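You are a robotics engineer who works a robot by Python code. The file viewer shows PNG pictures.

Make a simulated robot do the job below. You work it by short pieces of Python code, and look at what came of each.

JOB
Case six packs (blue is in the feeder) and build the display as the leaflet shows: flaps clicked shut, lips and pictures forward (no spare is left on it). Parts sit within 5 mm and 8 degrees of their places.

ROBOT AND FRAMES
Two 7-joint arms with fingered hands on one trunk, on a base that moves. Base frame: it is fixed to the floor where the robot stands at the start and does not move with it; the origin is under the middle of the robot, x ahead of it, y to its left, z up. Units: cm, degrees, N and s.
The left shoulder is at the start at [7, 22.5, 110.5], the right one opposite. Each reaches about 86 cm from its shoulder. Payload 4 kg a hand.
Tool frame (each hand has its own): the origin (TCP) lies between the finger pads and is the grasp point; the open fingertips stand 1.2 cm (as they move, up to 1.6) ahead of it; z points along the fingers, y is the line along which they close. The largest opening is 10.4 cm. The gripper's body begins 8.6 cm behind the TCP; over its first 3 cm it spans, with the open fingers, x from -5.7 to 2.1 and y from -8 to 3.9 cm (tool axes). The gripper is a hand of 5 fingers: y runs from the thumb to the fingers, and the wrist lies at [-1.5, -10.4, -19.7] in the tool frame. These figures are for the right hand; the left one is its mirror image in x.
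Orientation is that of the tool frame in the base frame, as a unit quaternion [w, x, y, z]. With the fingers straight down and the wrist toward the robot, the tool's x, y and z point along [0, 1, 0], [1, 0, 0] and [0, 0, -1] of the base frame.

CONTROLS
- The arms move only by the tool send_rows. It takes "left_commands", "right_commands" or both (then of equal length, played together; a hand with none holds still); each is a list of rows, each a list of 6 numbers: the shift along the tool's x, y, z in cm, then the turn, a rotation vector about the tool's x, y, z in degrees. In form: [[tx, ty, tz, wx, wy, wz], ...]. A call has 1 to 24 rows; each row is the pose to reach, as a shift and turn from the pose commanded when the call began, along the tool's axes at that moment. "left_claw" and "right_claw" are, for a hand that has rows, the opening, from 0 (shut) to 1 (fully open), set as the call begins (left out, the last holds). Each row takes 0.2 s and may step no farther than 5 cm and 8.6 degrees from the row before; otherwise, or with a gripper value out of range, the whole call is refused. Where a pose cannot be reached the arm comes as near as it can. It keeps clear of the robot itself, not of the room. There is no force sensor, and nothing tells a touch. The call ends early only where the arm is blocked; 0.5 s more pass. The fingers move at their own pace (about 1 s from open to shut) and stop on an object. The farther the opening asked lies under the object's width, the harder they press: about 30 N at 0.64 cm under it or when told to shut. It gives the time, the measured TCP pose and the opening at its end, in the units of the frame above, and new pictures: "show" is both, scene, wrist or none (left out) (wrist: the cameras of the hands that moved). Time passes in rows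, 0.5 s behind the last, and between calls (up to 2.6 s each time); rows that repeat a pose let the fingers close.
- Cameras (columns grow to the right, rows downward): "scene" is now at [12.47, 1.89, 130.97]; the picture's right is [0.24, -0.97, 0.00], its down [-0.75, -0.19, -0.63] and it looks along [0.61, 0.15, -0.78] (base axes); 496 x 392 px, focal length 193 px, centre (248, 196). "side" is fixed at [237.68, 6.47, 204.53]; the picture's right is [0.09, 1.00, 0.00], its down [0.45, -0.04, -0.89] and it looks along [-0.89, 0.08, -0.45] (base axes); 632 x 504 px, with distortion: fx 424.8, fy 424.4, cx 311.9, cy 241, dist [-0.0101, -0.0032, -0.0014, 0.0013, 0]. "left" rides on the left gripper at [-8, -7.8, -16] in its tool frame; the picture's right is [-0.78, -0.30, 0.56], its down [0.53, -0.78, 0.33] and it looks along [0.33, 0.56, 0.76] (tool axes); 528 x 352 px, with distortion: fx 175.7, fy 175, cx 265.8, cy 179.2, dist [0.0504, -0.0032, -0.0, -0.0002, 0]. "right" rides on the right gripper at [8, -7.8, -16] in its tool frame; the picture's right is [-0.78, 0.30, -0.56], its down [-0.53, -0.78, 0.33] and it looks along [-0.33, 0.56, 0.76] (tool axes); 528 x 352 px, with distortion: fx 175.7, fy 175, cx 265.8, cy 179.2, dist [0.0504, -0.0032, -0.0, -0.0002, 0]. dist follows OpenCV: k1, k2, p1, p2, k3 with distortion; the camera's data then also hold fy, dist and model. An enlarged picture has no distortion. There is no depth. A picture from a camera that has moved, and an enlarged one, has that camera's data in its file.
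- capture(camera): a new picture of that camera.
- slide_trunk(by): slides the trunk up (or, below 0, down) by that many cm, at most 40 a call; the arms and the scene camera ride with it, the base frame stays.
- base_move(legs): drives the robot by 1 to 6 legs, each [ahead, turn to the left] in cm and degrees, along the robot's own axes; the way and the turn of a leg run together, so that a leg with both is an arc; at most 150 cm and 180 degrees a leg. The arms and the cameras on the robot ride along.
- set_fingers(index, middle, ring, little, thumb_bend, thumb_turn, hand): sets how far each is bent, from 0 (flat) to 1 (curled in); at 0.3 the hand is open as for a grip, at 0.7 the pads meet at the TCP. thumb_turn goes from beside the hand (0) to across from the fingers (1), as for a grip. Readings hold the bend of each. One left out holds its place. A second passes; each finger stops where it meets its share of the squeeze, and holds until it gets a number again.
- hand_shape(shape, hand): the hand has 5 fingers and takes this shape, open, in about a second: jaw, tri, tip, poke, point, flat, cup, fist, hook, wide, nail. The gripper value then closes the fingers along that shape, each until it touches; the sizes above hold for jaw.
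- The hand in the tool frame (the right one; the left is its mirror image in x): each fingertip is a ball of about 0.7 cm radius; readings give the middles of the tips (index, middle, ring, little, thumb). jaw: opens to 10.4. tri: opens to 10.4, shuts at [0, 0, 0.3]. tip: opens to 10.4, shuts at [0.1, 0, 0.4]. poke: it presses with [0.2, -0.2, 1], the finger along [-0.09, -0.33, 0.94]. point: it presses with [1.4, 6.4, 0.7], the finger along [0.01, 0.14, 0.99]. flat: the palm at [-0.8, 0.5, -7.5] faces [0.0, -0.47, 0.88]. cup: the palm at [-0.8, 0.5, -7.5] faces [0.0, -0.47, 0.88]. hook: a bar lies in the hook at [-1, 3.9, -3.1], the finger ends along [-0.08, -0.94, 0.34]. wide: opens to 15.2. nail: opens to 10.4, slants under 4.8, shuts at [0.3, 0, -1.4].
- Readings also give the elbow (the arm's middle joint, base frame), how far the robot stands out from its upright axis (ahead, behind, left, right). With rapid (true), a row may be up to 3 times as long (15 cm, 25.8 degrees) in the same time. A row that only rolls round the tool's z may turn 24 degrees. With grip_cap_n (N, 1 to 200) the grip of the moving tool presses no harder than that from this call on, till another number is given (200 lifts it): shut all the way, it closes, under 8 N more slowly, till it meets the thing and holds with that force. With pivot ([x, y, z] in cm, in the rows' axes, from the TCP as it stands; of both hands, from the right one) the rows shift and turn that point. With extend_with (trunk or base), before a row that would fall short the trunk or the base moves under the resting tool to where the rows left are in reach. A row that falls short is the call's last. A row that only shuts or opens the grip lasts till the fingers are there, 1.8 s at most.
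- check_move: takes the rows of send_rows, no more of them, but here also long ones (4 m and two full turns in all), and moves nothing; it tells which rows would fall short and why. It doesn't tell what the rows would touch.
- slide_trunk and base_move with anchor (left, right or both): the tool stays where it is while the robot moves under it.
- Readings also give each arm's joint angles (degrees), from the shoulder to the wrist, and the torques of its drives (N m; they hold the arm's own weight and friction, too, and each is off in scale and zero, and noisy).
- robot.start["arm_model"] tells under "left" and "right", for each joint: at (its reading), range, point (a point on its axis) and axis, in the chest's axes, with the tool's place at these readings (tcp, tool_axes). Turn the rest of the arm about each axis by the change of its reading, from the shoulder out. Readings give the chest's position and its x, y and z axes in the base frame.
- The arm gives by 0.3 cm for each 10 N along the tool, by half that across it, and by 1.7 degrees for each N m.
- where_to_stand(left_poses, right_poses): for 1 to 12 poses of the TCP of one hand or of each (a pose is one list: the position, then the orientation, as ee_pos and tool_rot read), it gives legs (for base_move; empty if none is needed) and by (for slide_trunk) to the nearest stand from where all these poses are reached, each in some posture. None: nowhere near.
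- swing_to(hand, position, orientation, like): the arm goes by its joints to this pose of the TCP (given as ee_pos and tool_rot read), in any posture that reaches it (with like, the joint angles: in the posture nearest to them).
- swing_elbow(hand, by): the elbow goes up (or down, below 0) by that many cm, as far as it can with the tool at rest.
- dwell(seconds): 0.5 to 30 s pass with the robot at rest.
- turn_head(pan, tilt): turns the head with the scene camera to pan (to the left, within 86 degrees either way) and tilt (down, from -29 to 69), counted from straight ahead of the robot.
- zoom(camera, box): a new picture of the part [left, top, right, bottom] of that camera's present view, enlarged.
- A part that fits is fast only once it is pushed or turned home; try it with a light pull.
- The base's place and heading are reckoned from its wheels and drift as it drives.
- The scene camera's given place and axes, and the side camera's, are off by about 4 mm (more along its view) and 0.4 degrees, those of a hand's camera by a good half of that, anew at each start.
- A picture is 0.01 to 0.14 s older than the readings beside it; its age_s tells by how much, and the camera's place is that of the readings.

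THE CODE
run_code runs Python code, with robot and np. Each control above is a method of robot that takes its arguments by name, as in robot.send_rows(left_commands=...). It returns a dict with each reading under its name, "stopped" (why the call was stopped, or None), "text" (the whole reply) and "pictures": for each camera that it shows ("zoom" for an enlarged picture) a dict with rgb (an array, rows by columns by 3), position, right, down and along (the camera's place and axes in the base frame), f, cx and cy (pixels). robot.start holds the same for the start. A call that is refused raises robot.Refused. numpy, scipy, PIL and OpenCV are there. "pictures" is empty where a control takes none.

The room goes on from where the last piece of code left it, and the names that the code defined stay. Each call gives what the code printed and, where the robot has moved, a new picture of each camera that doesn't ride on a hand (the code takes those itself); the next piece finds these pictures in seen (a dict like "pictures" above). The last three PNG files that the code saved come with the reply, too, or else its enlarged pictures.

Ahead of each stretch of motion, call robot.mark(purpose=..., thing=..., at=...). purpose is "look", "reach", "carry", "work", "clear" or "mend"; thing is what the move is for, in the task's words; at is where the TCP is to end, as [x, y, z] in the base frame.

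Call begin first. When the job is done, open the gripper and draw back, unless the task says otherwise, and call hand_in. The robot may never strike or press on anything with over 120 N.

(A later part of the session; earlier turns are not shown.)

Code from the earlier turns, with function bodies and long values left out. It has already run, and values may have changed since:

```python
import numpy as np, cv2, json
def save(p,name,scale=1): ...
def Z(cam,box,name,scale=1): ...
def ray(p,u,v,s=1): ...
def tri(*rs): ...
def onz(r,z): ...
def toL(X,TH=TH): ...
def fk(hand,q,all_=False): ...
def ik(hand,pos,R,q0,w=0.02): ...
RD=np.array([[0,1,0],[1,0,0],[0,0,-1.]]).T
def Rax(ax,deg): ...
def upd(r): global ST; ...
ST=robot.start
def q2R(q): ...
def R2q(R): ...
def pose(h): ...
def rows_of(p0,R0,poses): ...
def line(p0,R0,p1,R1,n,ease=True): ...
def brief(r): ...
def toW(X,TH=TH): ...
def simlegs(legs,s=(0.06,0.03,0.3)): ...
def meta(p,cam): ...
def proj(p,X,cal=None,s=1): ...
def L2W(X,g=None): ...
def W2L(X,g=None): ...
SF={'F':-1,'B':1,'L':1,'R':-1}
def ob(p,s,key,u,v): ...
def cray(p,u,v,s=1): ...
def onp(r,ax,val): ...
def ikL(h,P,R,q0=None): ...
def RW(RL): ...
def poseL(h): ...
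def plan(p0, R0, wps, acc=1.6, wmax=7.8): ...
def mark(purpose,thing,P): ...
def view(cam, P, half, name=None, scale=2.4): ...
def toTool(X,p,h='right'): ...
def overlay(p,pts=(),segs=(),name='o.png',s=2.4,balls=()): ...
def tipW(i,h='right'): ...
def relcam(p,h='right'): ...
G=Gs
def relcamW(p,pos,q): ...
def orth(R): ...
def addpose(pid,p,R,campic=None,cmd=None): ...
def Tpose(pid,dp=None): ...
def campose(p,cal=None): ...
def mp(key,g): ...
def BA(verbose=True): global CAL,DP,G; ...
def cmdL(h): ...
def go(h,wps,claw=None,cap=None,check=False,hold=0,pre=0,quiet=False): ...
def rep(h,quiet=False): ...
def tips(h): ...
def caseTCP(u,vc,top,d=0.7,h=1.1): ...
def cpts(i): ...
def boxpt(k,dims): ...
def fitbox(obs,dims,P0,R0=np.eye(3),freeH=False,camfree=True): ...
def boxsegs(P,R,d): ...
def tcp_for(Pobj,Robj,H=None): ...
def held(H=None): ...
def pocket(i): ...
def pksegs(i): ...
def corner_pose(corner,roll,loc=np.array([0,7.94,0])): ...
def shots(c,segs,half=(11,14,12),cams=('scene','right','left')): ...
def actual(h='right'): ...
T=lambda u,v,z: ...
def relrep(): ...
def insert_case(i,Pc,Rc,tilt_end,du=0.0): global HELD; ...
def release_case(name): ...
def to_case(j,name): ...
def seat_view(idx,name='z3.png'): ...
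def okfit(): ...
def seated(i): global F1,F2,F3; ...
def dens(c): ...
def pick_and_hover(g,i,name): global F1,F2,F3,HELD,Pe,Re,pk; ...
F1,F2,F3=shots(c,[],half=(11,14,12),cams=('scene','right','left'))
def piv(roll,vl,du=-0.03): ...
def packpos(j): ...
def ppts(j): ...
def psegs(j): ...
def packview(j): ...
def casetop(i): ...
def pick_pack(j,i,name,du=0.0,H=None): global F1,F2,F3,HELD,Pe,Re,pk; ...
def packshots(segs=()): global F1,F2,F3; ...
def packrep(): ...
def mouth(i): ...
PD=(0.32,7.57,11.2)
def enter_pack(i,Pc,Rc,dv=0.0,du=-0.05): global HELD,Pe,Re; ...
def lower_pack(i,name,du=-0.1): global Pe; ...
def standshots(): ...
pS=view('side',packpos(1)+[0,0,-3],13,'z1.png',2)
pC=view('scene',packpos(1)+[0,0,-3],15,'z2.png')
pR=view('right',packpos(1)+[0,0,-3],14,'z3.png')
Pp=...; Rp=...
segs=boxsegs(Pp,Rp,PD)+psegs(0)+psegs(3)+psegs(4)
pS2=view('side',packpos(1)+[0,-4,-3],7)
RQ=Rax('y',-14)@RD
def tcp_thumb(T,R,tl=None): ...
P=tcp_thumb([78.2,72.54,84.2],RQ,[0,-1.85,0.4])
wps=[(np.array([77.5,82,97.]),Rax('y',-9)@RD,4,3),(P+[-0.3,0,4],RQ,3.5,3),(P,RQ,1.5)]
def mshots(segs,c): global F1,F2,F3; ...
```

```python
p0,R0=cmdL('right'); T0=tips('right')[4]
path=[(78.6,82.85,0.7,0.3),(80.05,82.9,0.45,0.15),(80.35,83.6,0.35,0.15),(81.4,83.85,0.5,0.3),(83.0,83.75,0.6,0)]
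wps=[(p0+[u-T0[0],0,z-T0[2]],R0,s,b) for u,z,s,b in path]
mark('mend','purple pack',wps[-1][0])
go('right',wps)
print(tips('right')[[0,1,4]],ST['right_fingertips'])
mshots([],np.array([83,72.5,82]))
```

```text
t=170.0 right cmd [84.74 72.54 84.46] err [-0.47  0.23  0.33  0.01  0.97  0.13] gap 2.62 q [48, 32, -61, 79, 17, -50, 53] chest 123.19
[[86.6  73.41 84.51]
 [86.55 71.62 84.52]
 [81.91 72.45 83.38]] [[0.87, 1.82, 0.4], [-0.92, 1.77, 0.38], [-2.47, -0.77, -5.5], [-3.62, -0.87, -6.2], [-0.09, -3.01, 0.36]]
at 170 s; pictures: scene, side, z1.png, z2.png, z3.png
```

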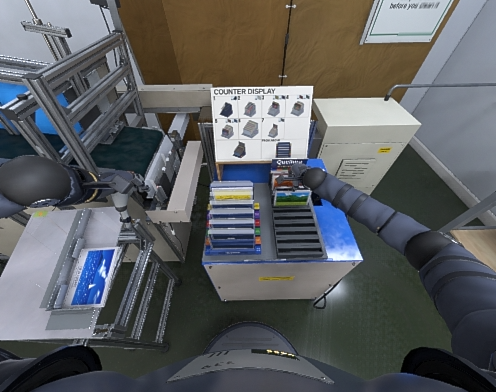

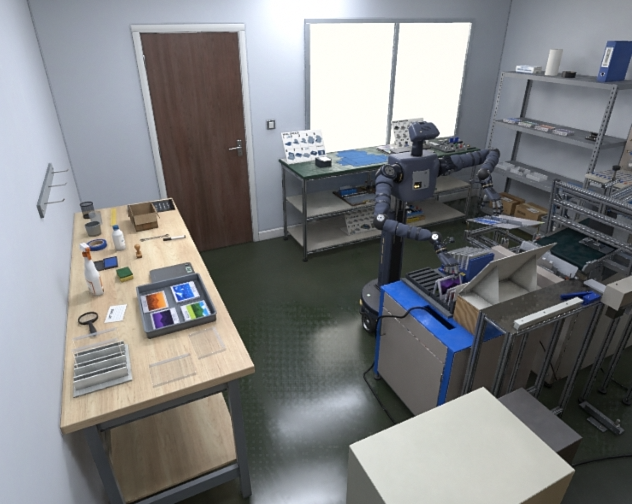

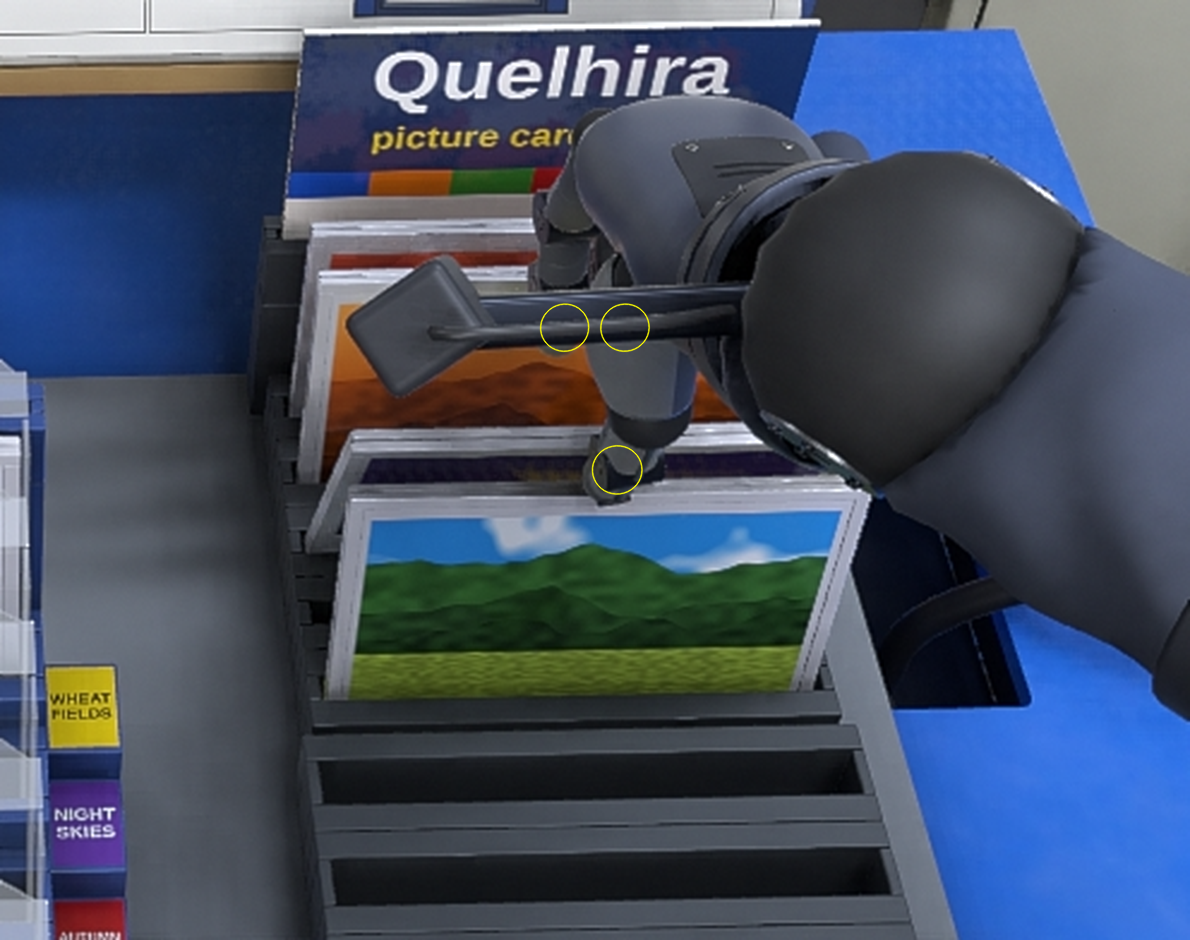

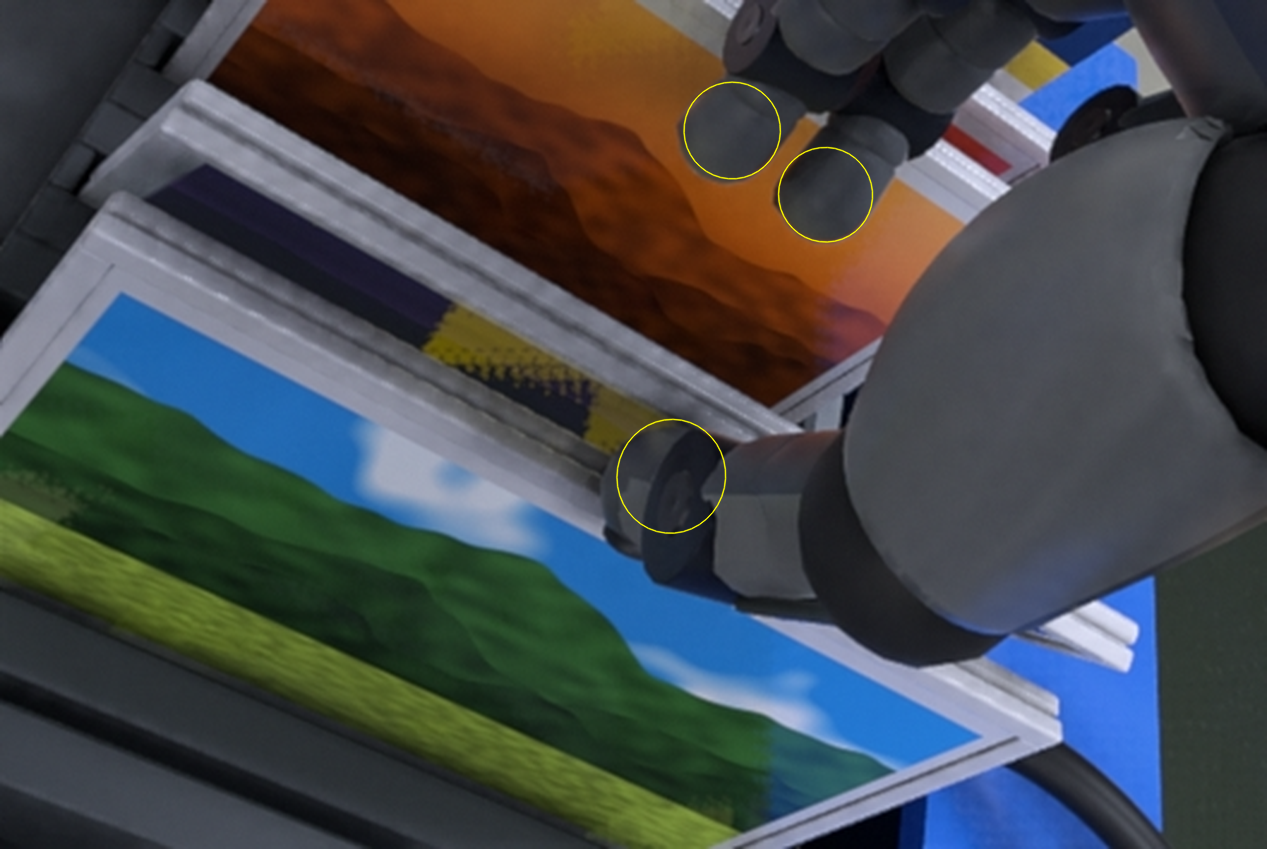

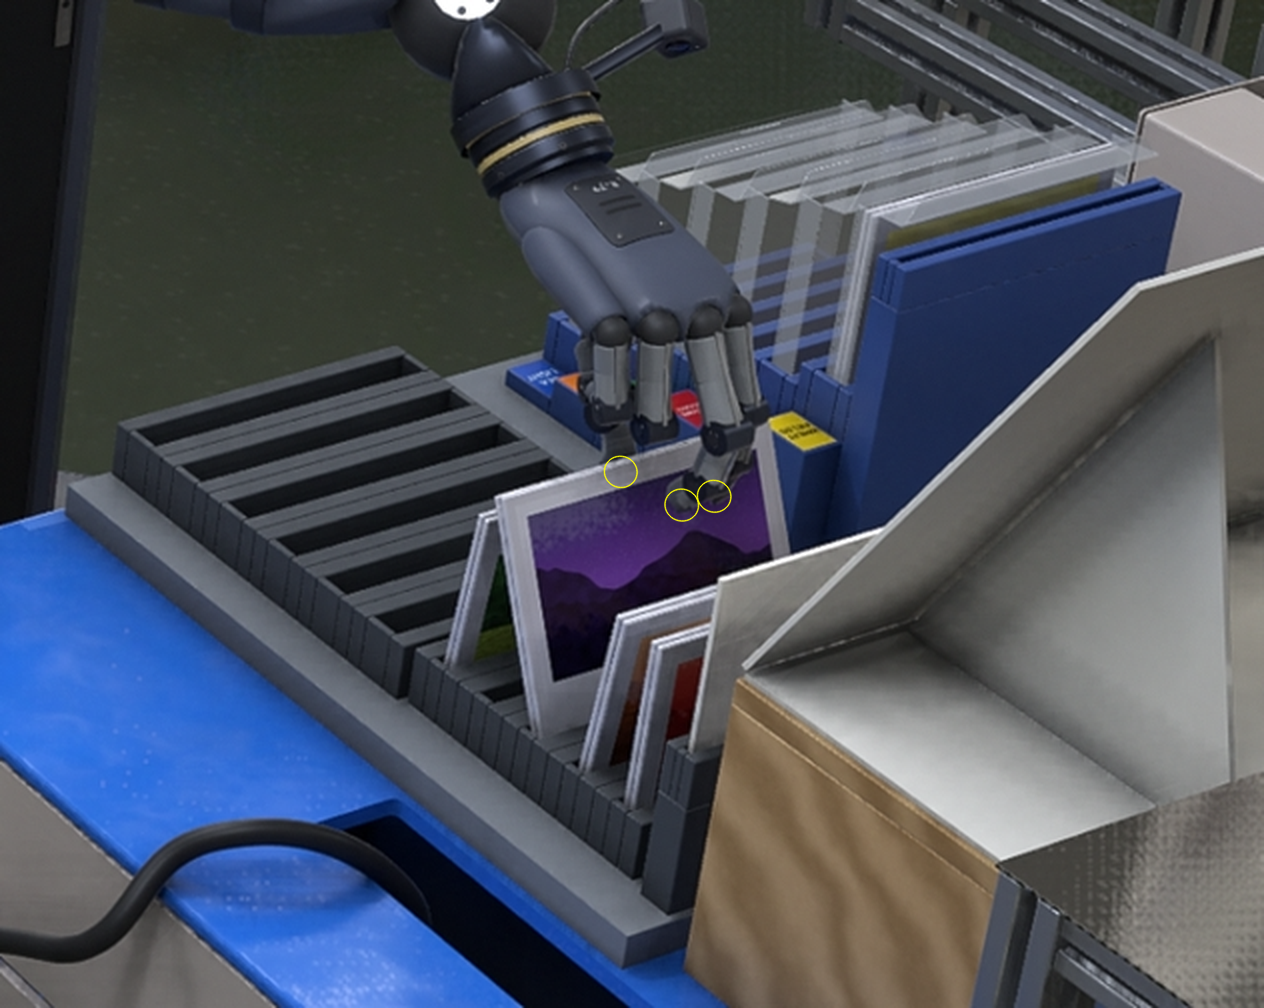

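```python
Pp,Rp=fitbox([(F3,2,{'tBR':(503,494),'tBL':(770,420),'bBR':(540,738)}),(F1,2.4,{'tBL':(352,430),'tFL':(351,443)}),(F2,2.4,{'tBL':(195,78),'tFL':(165,125),'tBR':(1138,628),'tFR':(1130,672)})],PD,np.array([86.7,72.5,74.]),Rax('y',-22))
for k in ['tFL','tBL','tFR','tBR','bFR','bBR']: print(k,Pp+Rp@boxpt(k,PD))
print('green FR',tri(cray(F3,477,515,2),cray(F1,870,492,2.4),cray(F2,1062,742,2.4)),'FL',tri(cray(F1,351,500,2.4),cray(F2,100,215,2.4)))
print(ST['right_joint torques'],ST['right_bend'])
```

```text
bottom [86.91 72.48 74.21] rot [ -0.64 -23.81  -0.3 ] H 11.2 sd [  0.14   0.08   0.07   0.29   0.76   0.2  100.  ] res [1, 0, 0, 0, 0, 1, 0, -2, 1, 3, 0, -1, -1, 0, 1, 0, -1, 0]
tFL [82.16 80.19 84.26]
tBL [82.74 80.19 84.51]
tFR [82.04 65.05 84.4 ]
tBR [82.63 65.05 84.66]
bFR [86.57 64.92 74.16]
bBR [87.15 64.91 74.42]
green FR (array([81.36, 64.94, 82.89]), [0.05, 0.15, 0.14]) FL (array([82.09, 80.03, 82.06]), [0.01, 0.01])
[15.03, 4.92, 5.28, 1.12, -1.56, 0.85, -0.12] [0.61, 0.62, 0.95, 0.96, 0.56, 1.0]
at 170 s; pictures: none, as the robot has not moved
```

```python
p0,R0=cmdL('right')
go('right',[(p0+[-1.25,0,0.05],R0,0.4,0.2),(p0+[-1.15,0,0.3],R0,0.25)])
print(tips('right')[[0,1,4]],ST['right_fingertips'])
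ok=ST['right_fingertips'][4][1]>-2.25
if ok:
    tl=[0,-1.4,0.35]
    go('right',[(tcp_thumb([83.3,72.54,84.05],RQ,tl),RQ,0.4,0.25),(tcp_thumb([83.6,72.54,83.2],RQ,tl),RQ,0.4)],claw=0.125)
    print(tips('right')[[0,1,4]],ST['right_fingertips'])
mshots([],np.array([83,72.5,82]))
```

```text
t=171.4 right cmd [83.59 72.54 84.76] err [-0.41  0.06 -0.25 -0.06  0.9  -0.04] gap 2.18 q [46, 33, -61, 83, 16, -52, 55] chest 123.17
[[85.45 73.41 84.81]
 [85.4  71.62 84.82]
 [81.79 72.51 83.96]] [[0.87, 1.82, 0.4], [-0.92, 1.77, 0.38], [-2.47, -0.77, -5.5], [-3.62, -0.87, -6.2], [-0.03, -1.94, 0.34]]
t=172.9 right cmd [84.87 72.54 83.88] err [-0.74  0.32  0.8   0.07  1.14 -0.12] gap 1.88 q [48, 32, -62, 79, 18, -50, 54] chest 123.24
[[85.94 73.45 83.93]
 [86.15 71.67 84.1 ]
 [82.28 72.31 82.81]] [[0.91, 1.05, 0.21], [-0.87, 1.29, 0.09], [-2.53, -0.61, -6.26], [-3.68, -0.83, -6.74], [-0.23, -2.78, 0.41]]
at 173 s; pictures: scene, side, z1.png, z2.png, z3.png
```

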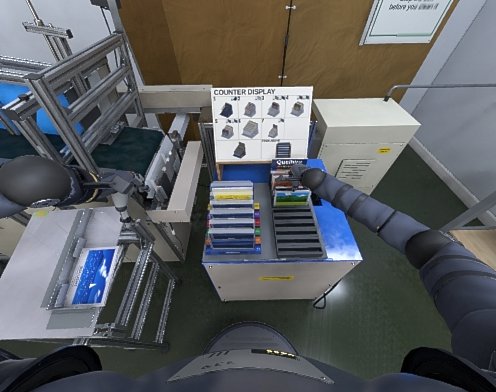

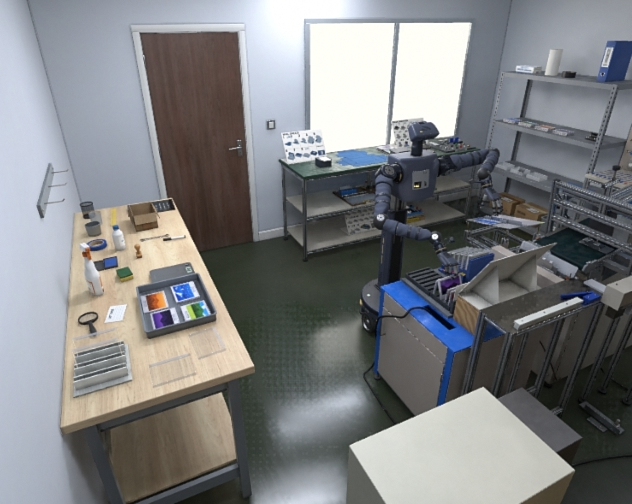

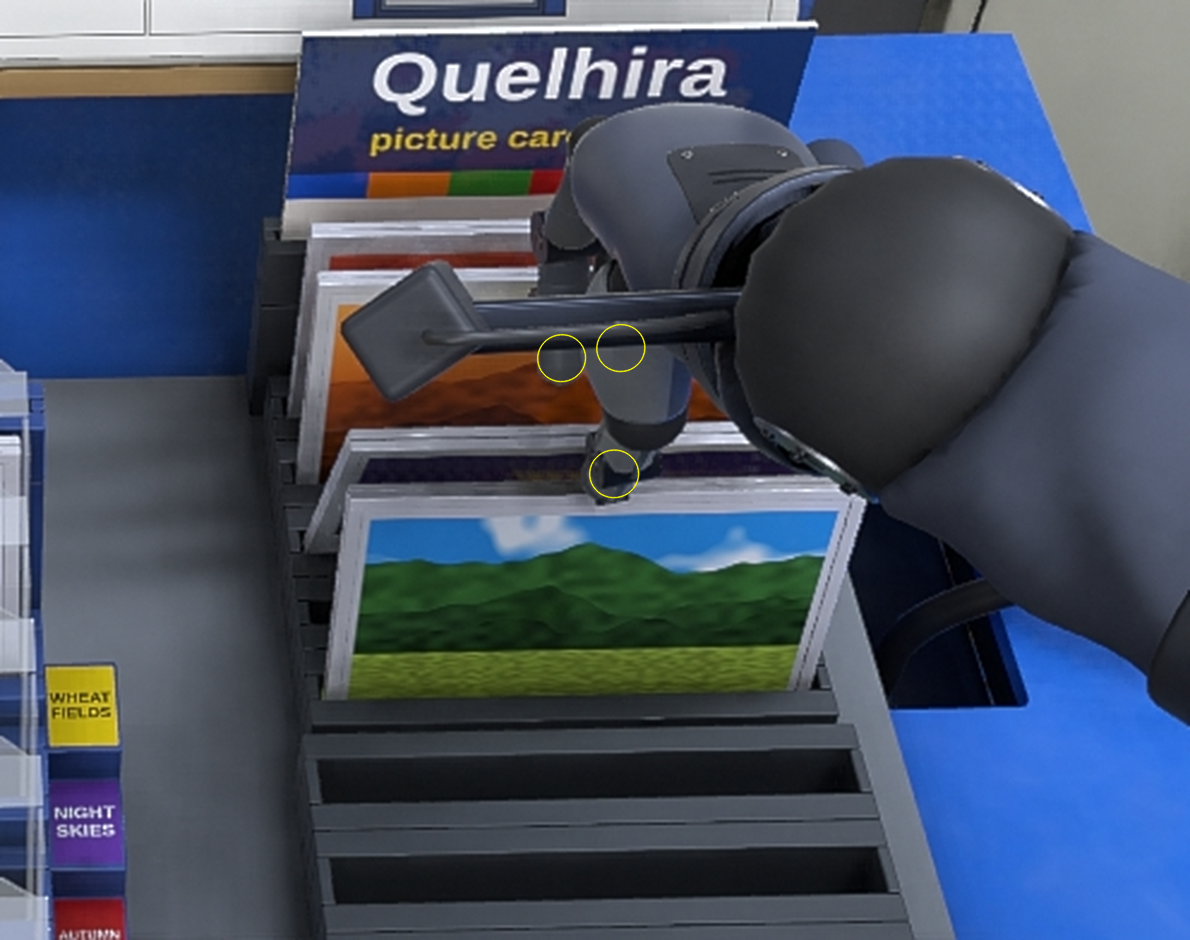

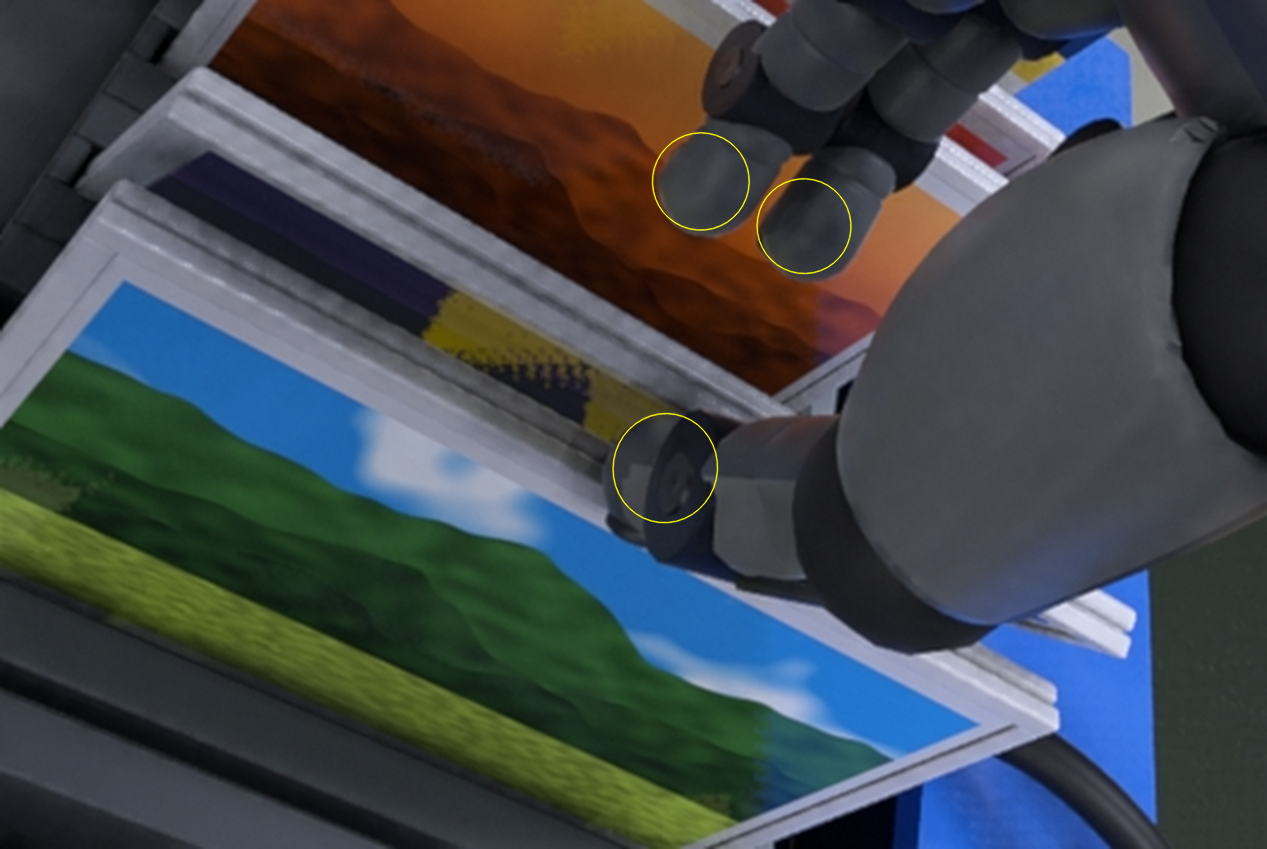

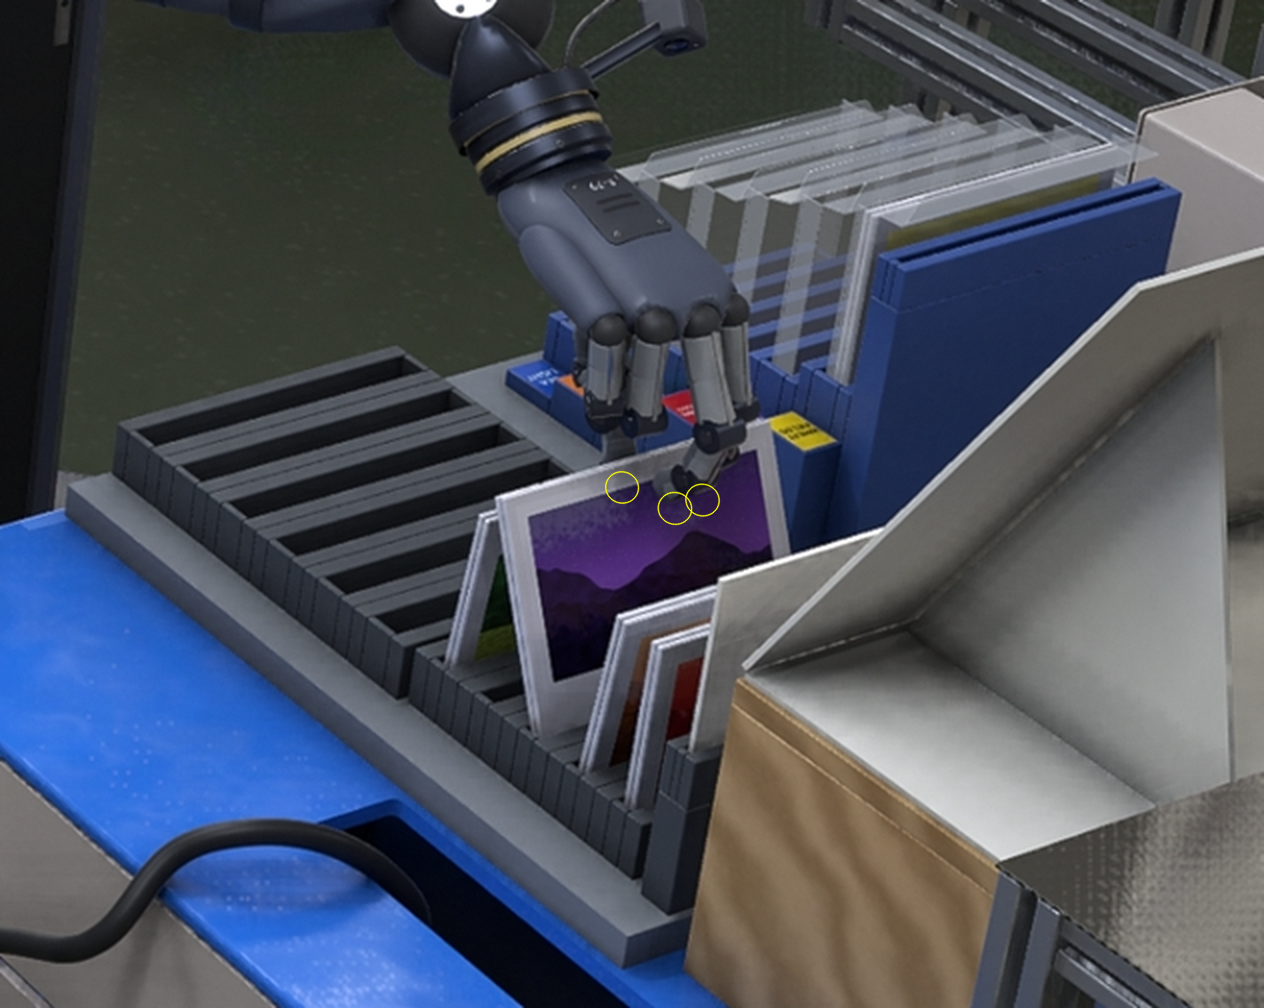

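```python
def tipsM(h='right'):
    p,R=poseL(h); return np.array(ST[h+'_fingertips'])@R.T+p
print(tipsM()[[0,1,4]])
go('right',[(np.array([83.05,72.54,84.3]),RQ,0.5,0.2),(np.array([82.75,72.54,85.0]),RQ,0.3)])
print(tipsM()[[0,1,4]],ST['right_fingertips'])
mshots([],np.array([83,72.5,82]))
```

```text
[[85.21 73.77 84.71]
 [85.41 71.98 84.88]
 [81.52 72.63 83.66]]
t=174.8 right cmd [82.75 72.54 85.  ] err [ 0.11 -0.05  0.09 -0.14 -0.   -0.03] gap 1.31 q [46, 34, -62, 85, 15, -52, 56] chest 123.26
[[83.75 73.25 85.1 ]
 [83.94 71.57 85.21]
 [82.43 72.58 85.01]] [[0.76, 0.87, 0.2], [-0.92, 1.08, 0.15], [-2.53, -0.51, -6.57], [-3.68, -0.55, -7.12], [0.09, -0.43, -0.02]]
at 175 s; pictures: scene, side, z1.png, z2.png, z3.png
```

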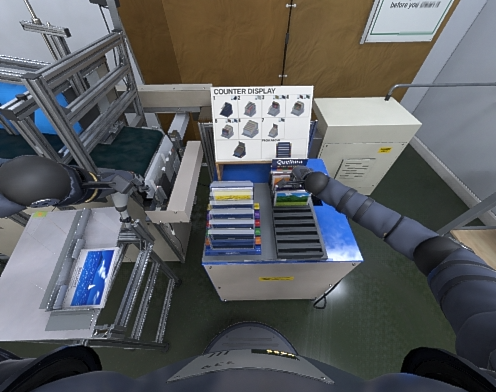

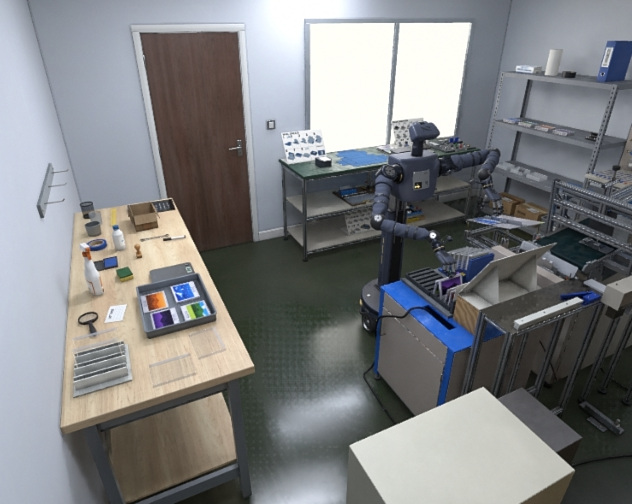

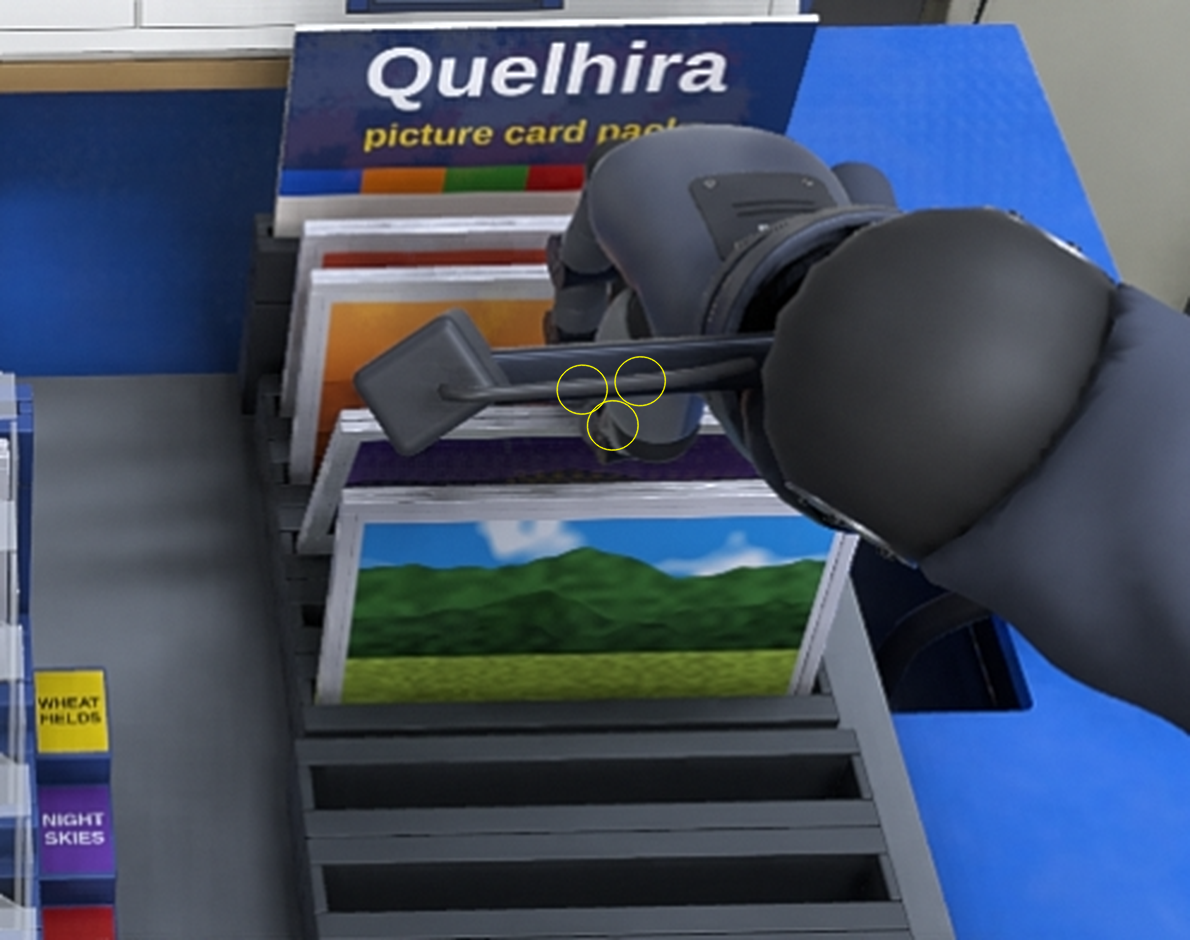

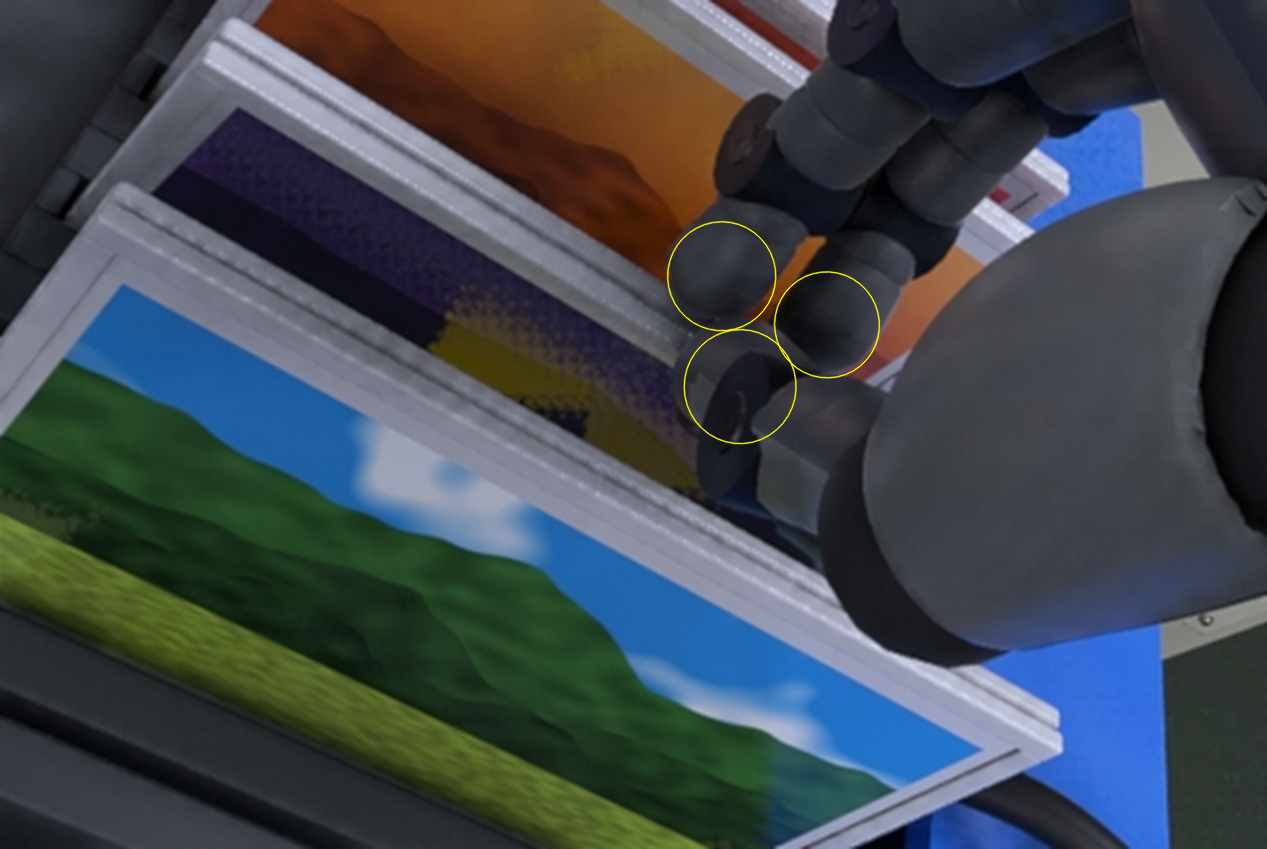

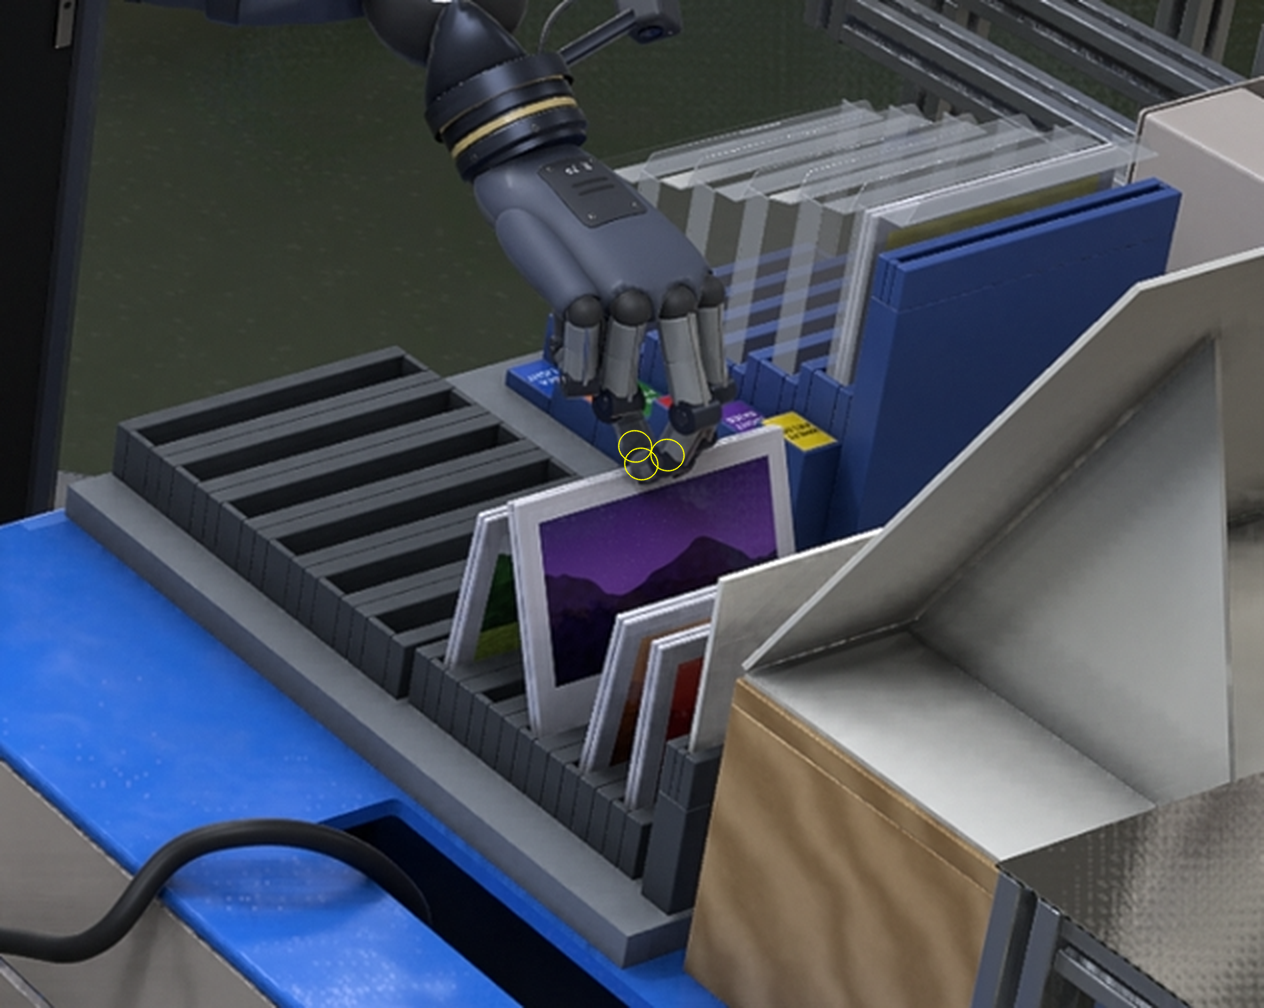

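```python
Pp,Rp=fitbox([(F3,2,{'tBR':(516,501),'tBL':(781,426),'bBR':(541,737)}),(F1,2.4,{'tBL':(342,410),'tFL':(341,425)}),(F2,2.4,{'tBL':(232,16),'tFL':(207,57)})],PD,np.array([86.7,72.5,74.]),Rax('y',-22))
for k in ['tFL','tBL','tFR','tBR','bFR','bBR']: print(k,Pp+Rp@boxpt(k,PD))
view('right',np.array([83,72.5,84.6]),3,'z1.png'); view('side',np.array([83,72.5,84.6]),3,'z2.png',2); view('left',np.array([83,72.5,84.6]),3,'z3.png')
print(ST['right_bend'])
```

```text
bottom [86.94 72.46 74.08] rot [ -0.78 -19.86   0.05] H 11.2 sd [  0.16   0.1    0.08   0.46   0.86   0.4  100.  ] res [0, -1, 1, -1, -1, 4, -1, -1, 1, 2, 1, -1, -1, 0]
tFL [82.85 80.18 84.41]
tBL [83.45 80.18 84.62]
tFR [82.83 65.04 84.61]
tBR [83.43 65.04 84.83]
bFR [86.63 64.89 74.08]
bBR [87.23 64.89 74.29]
[0.7, 0.7, 1.0, 1.0, 0.65, 1.0]
at 175 s; pictures: z1.png, z2.png, z3.png
```

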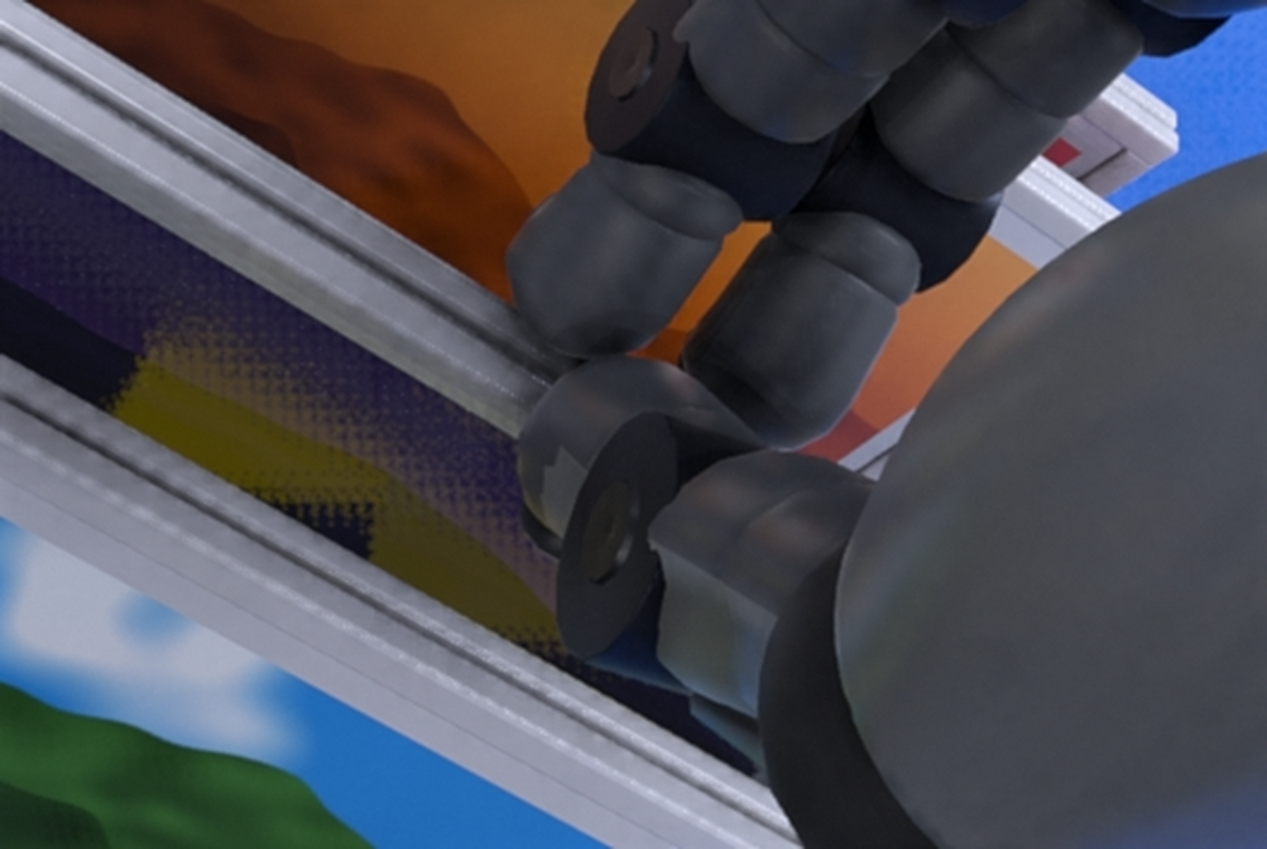

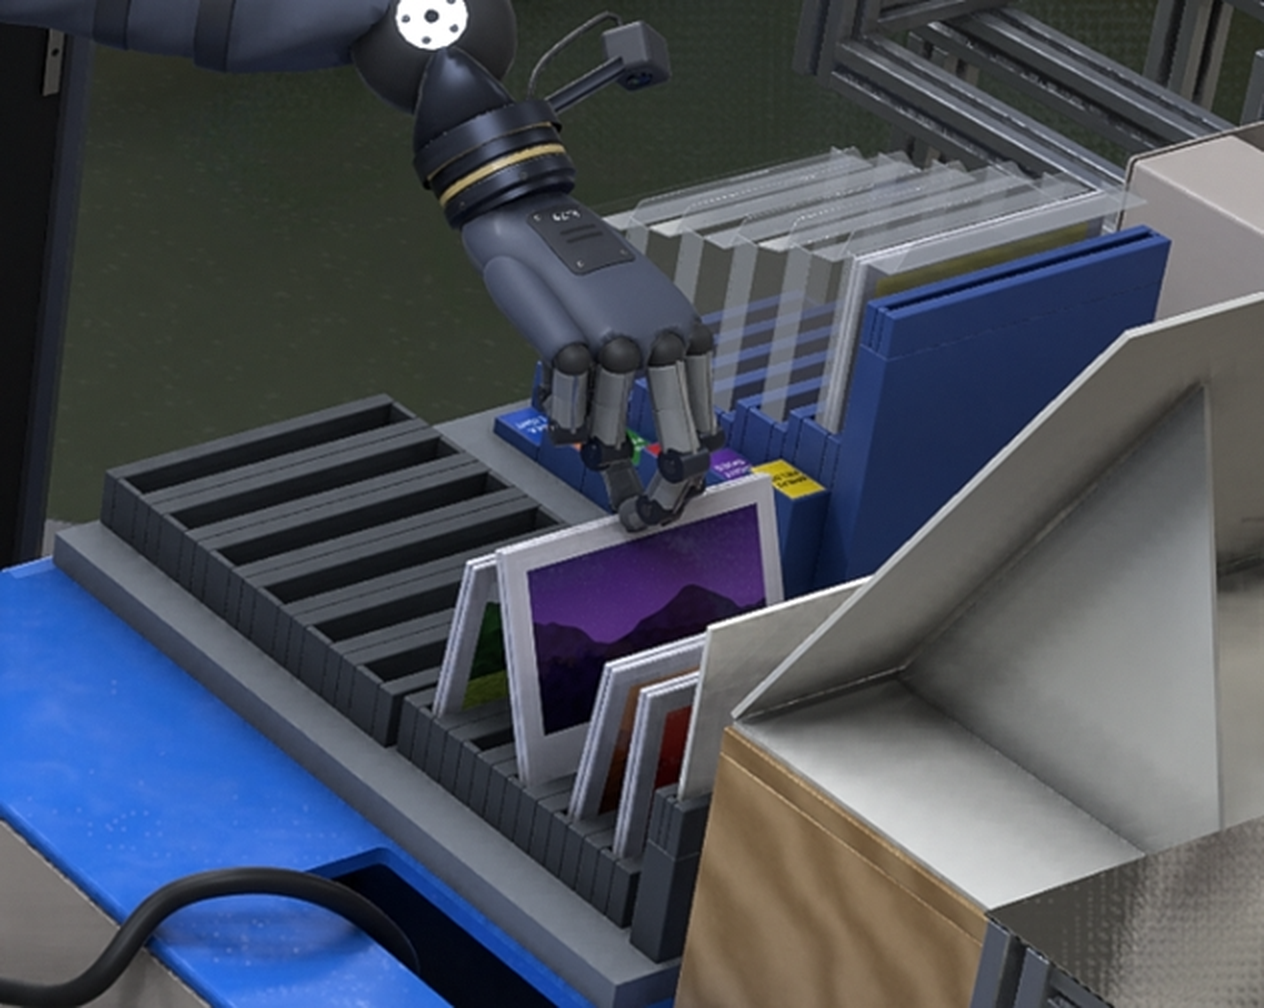

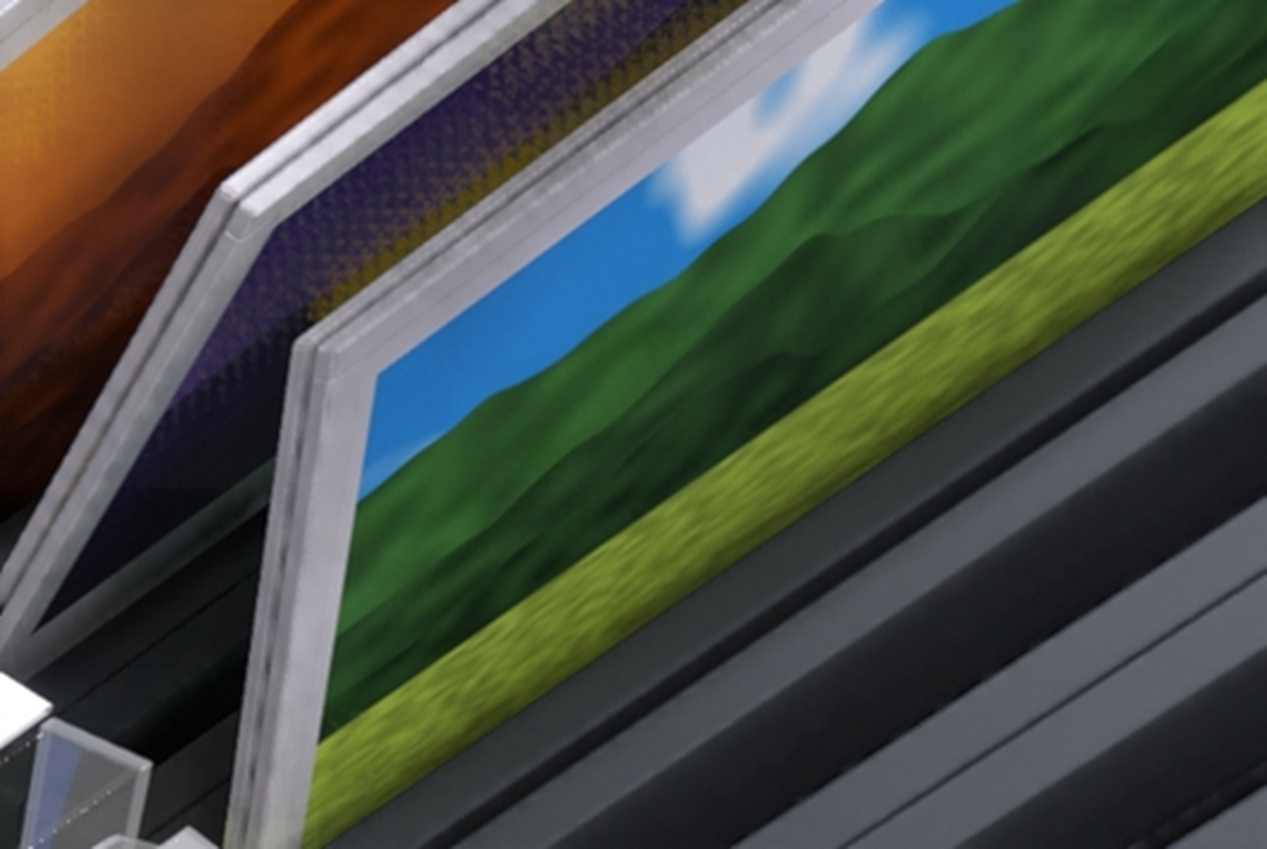

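```python
tl=[0,-1.86,0.3]
wps=[(tcp_thumb([82.3,72.54,84.15],RQ,tl),RQ,0.5,0.2),(tcp_thumb([83.3,72.54,84.05],RQ,tl),RQ,0.45,0.25),(tcp_thumb([83.6,72.54,83.25],RQ,tl),RQ,0.4)]
mark('mend','purple pack',wps[-1][0])
go('right',wps,claw=0.22,pre=1)
print(tipsM()[[0,1,4]],ST['right_fingertips'])
mshots([],np.array([84,72.5,82]))
```

```text
t=177.5 right cmd [85.33 72.54 83.99] err [ 0.16  0.17  0.04 -0.04  0.23  0.15] gap 2.3 q [48, 31, -62, 77, 16, -48, 54] chest 123.21
[[87.36 73.48 84.1 ]
 [87.42 71.88 84.12]
 [83.66 72.64 83.24]] [[0.77, 1.84, 0.38], [-0.83, 1.9, 0.37], [-2.48, -0.69, -5.54], [-3.62, -0.73, -6.18], [-0.06, -1.96, 0.33]]
at 178 s; pictures: scene, side, z1.png, z2.png, z3.png
```

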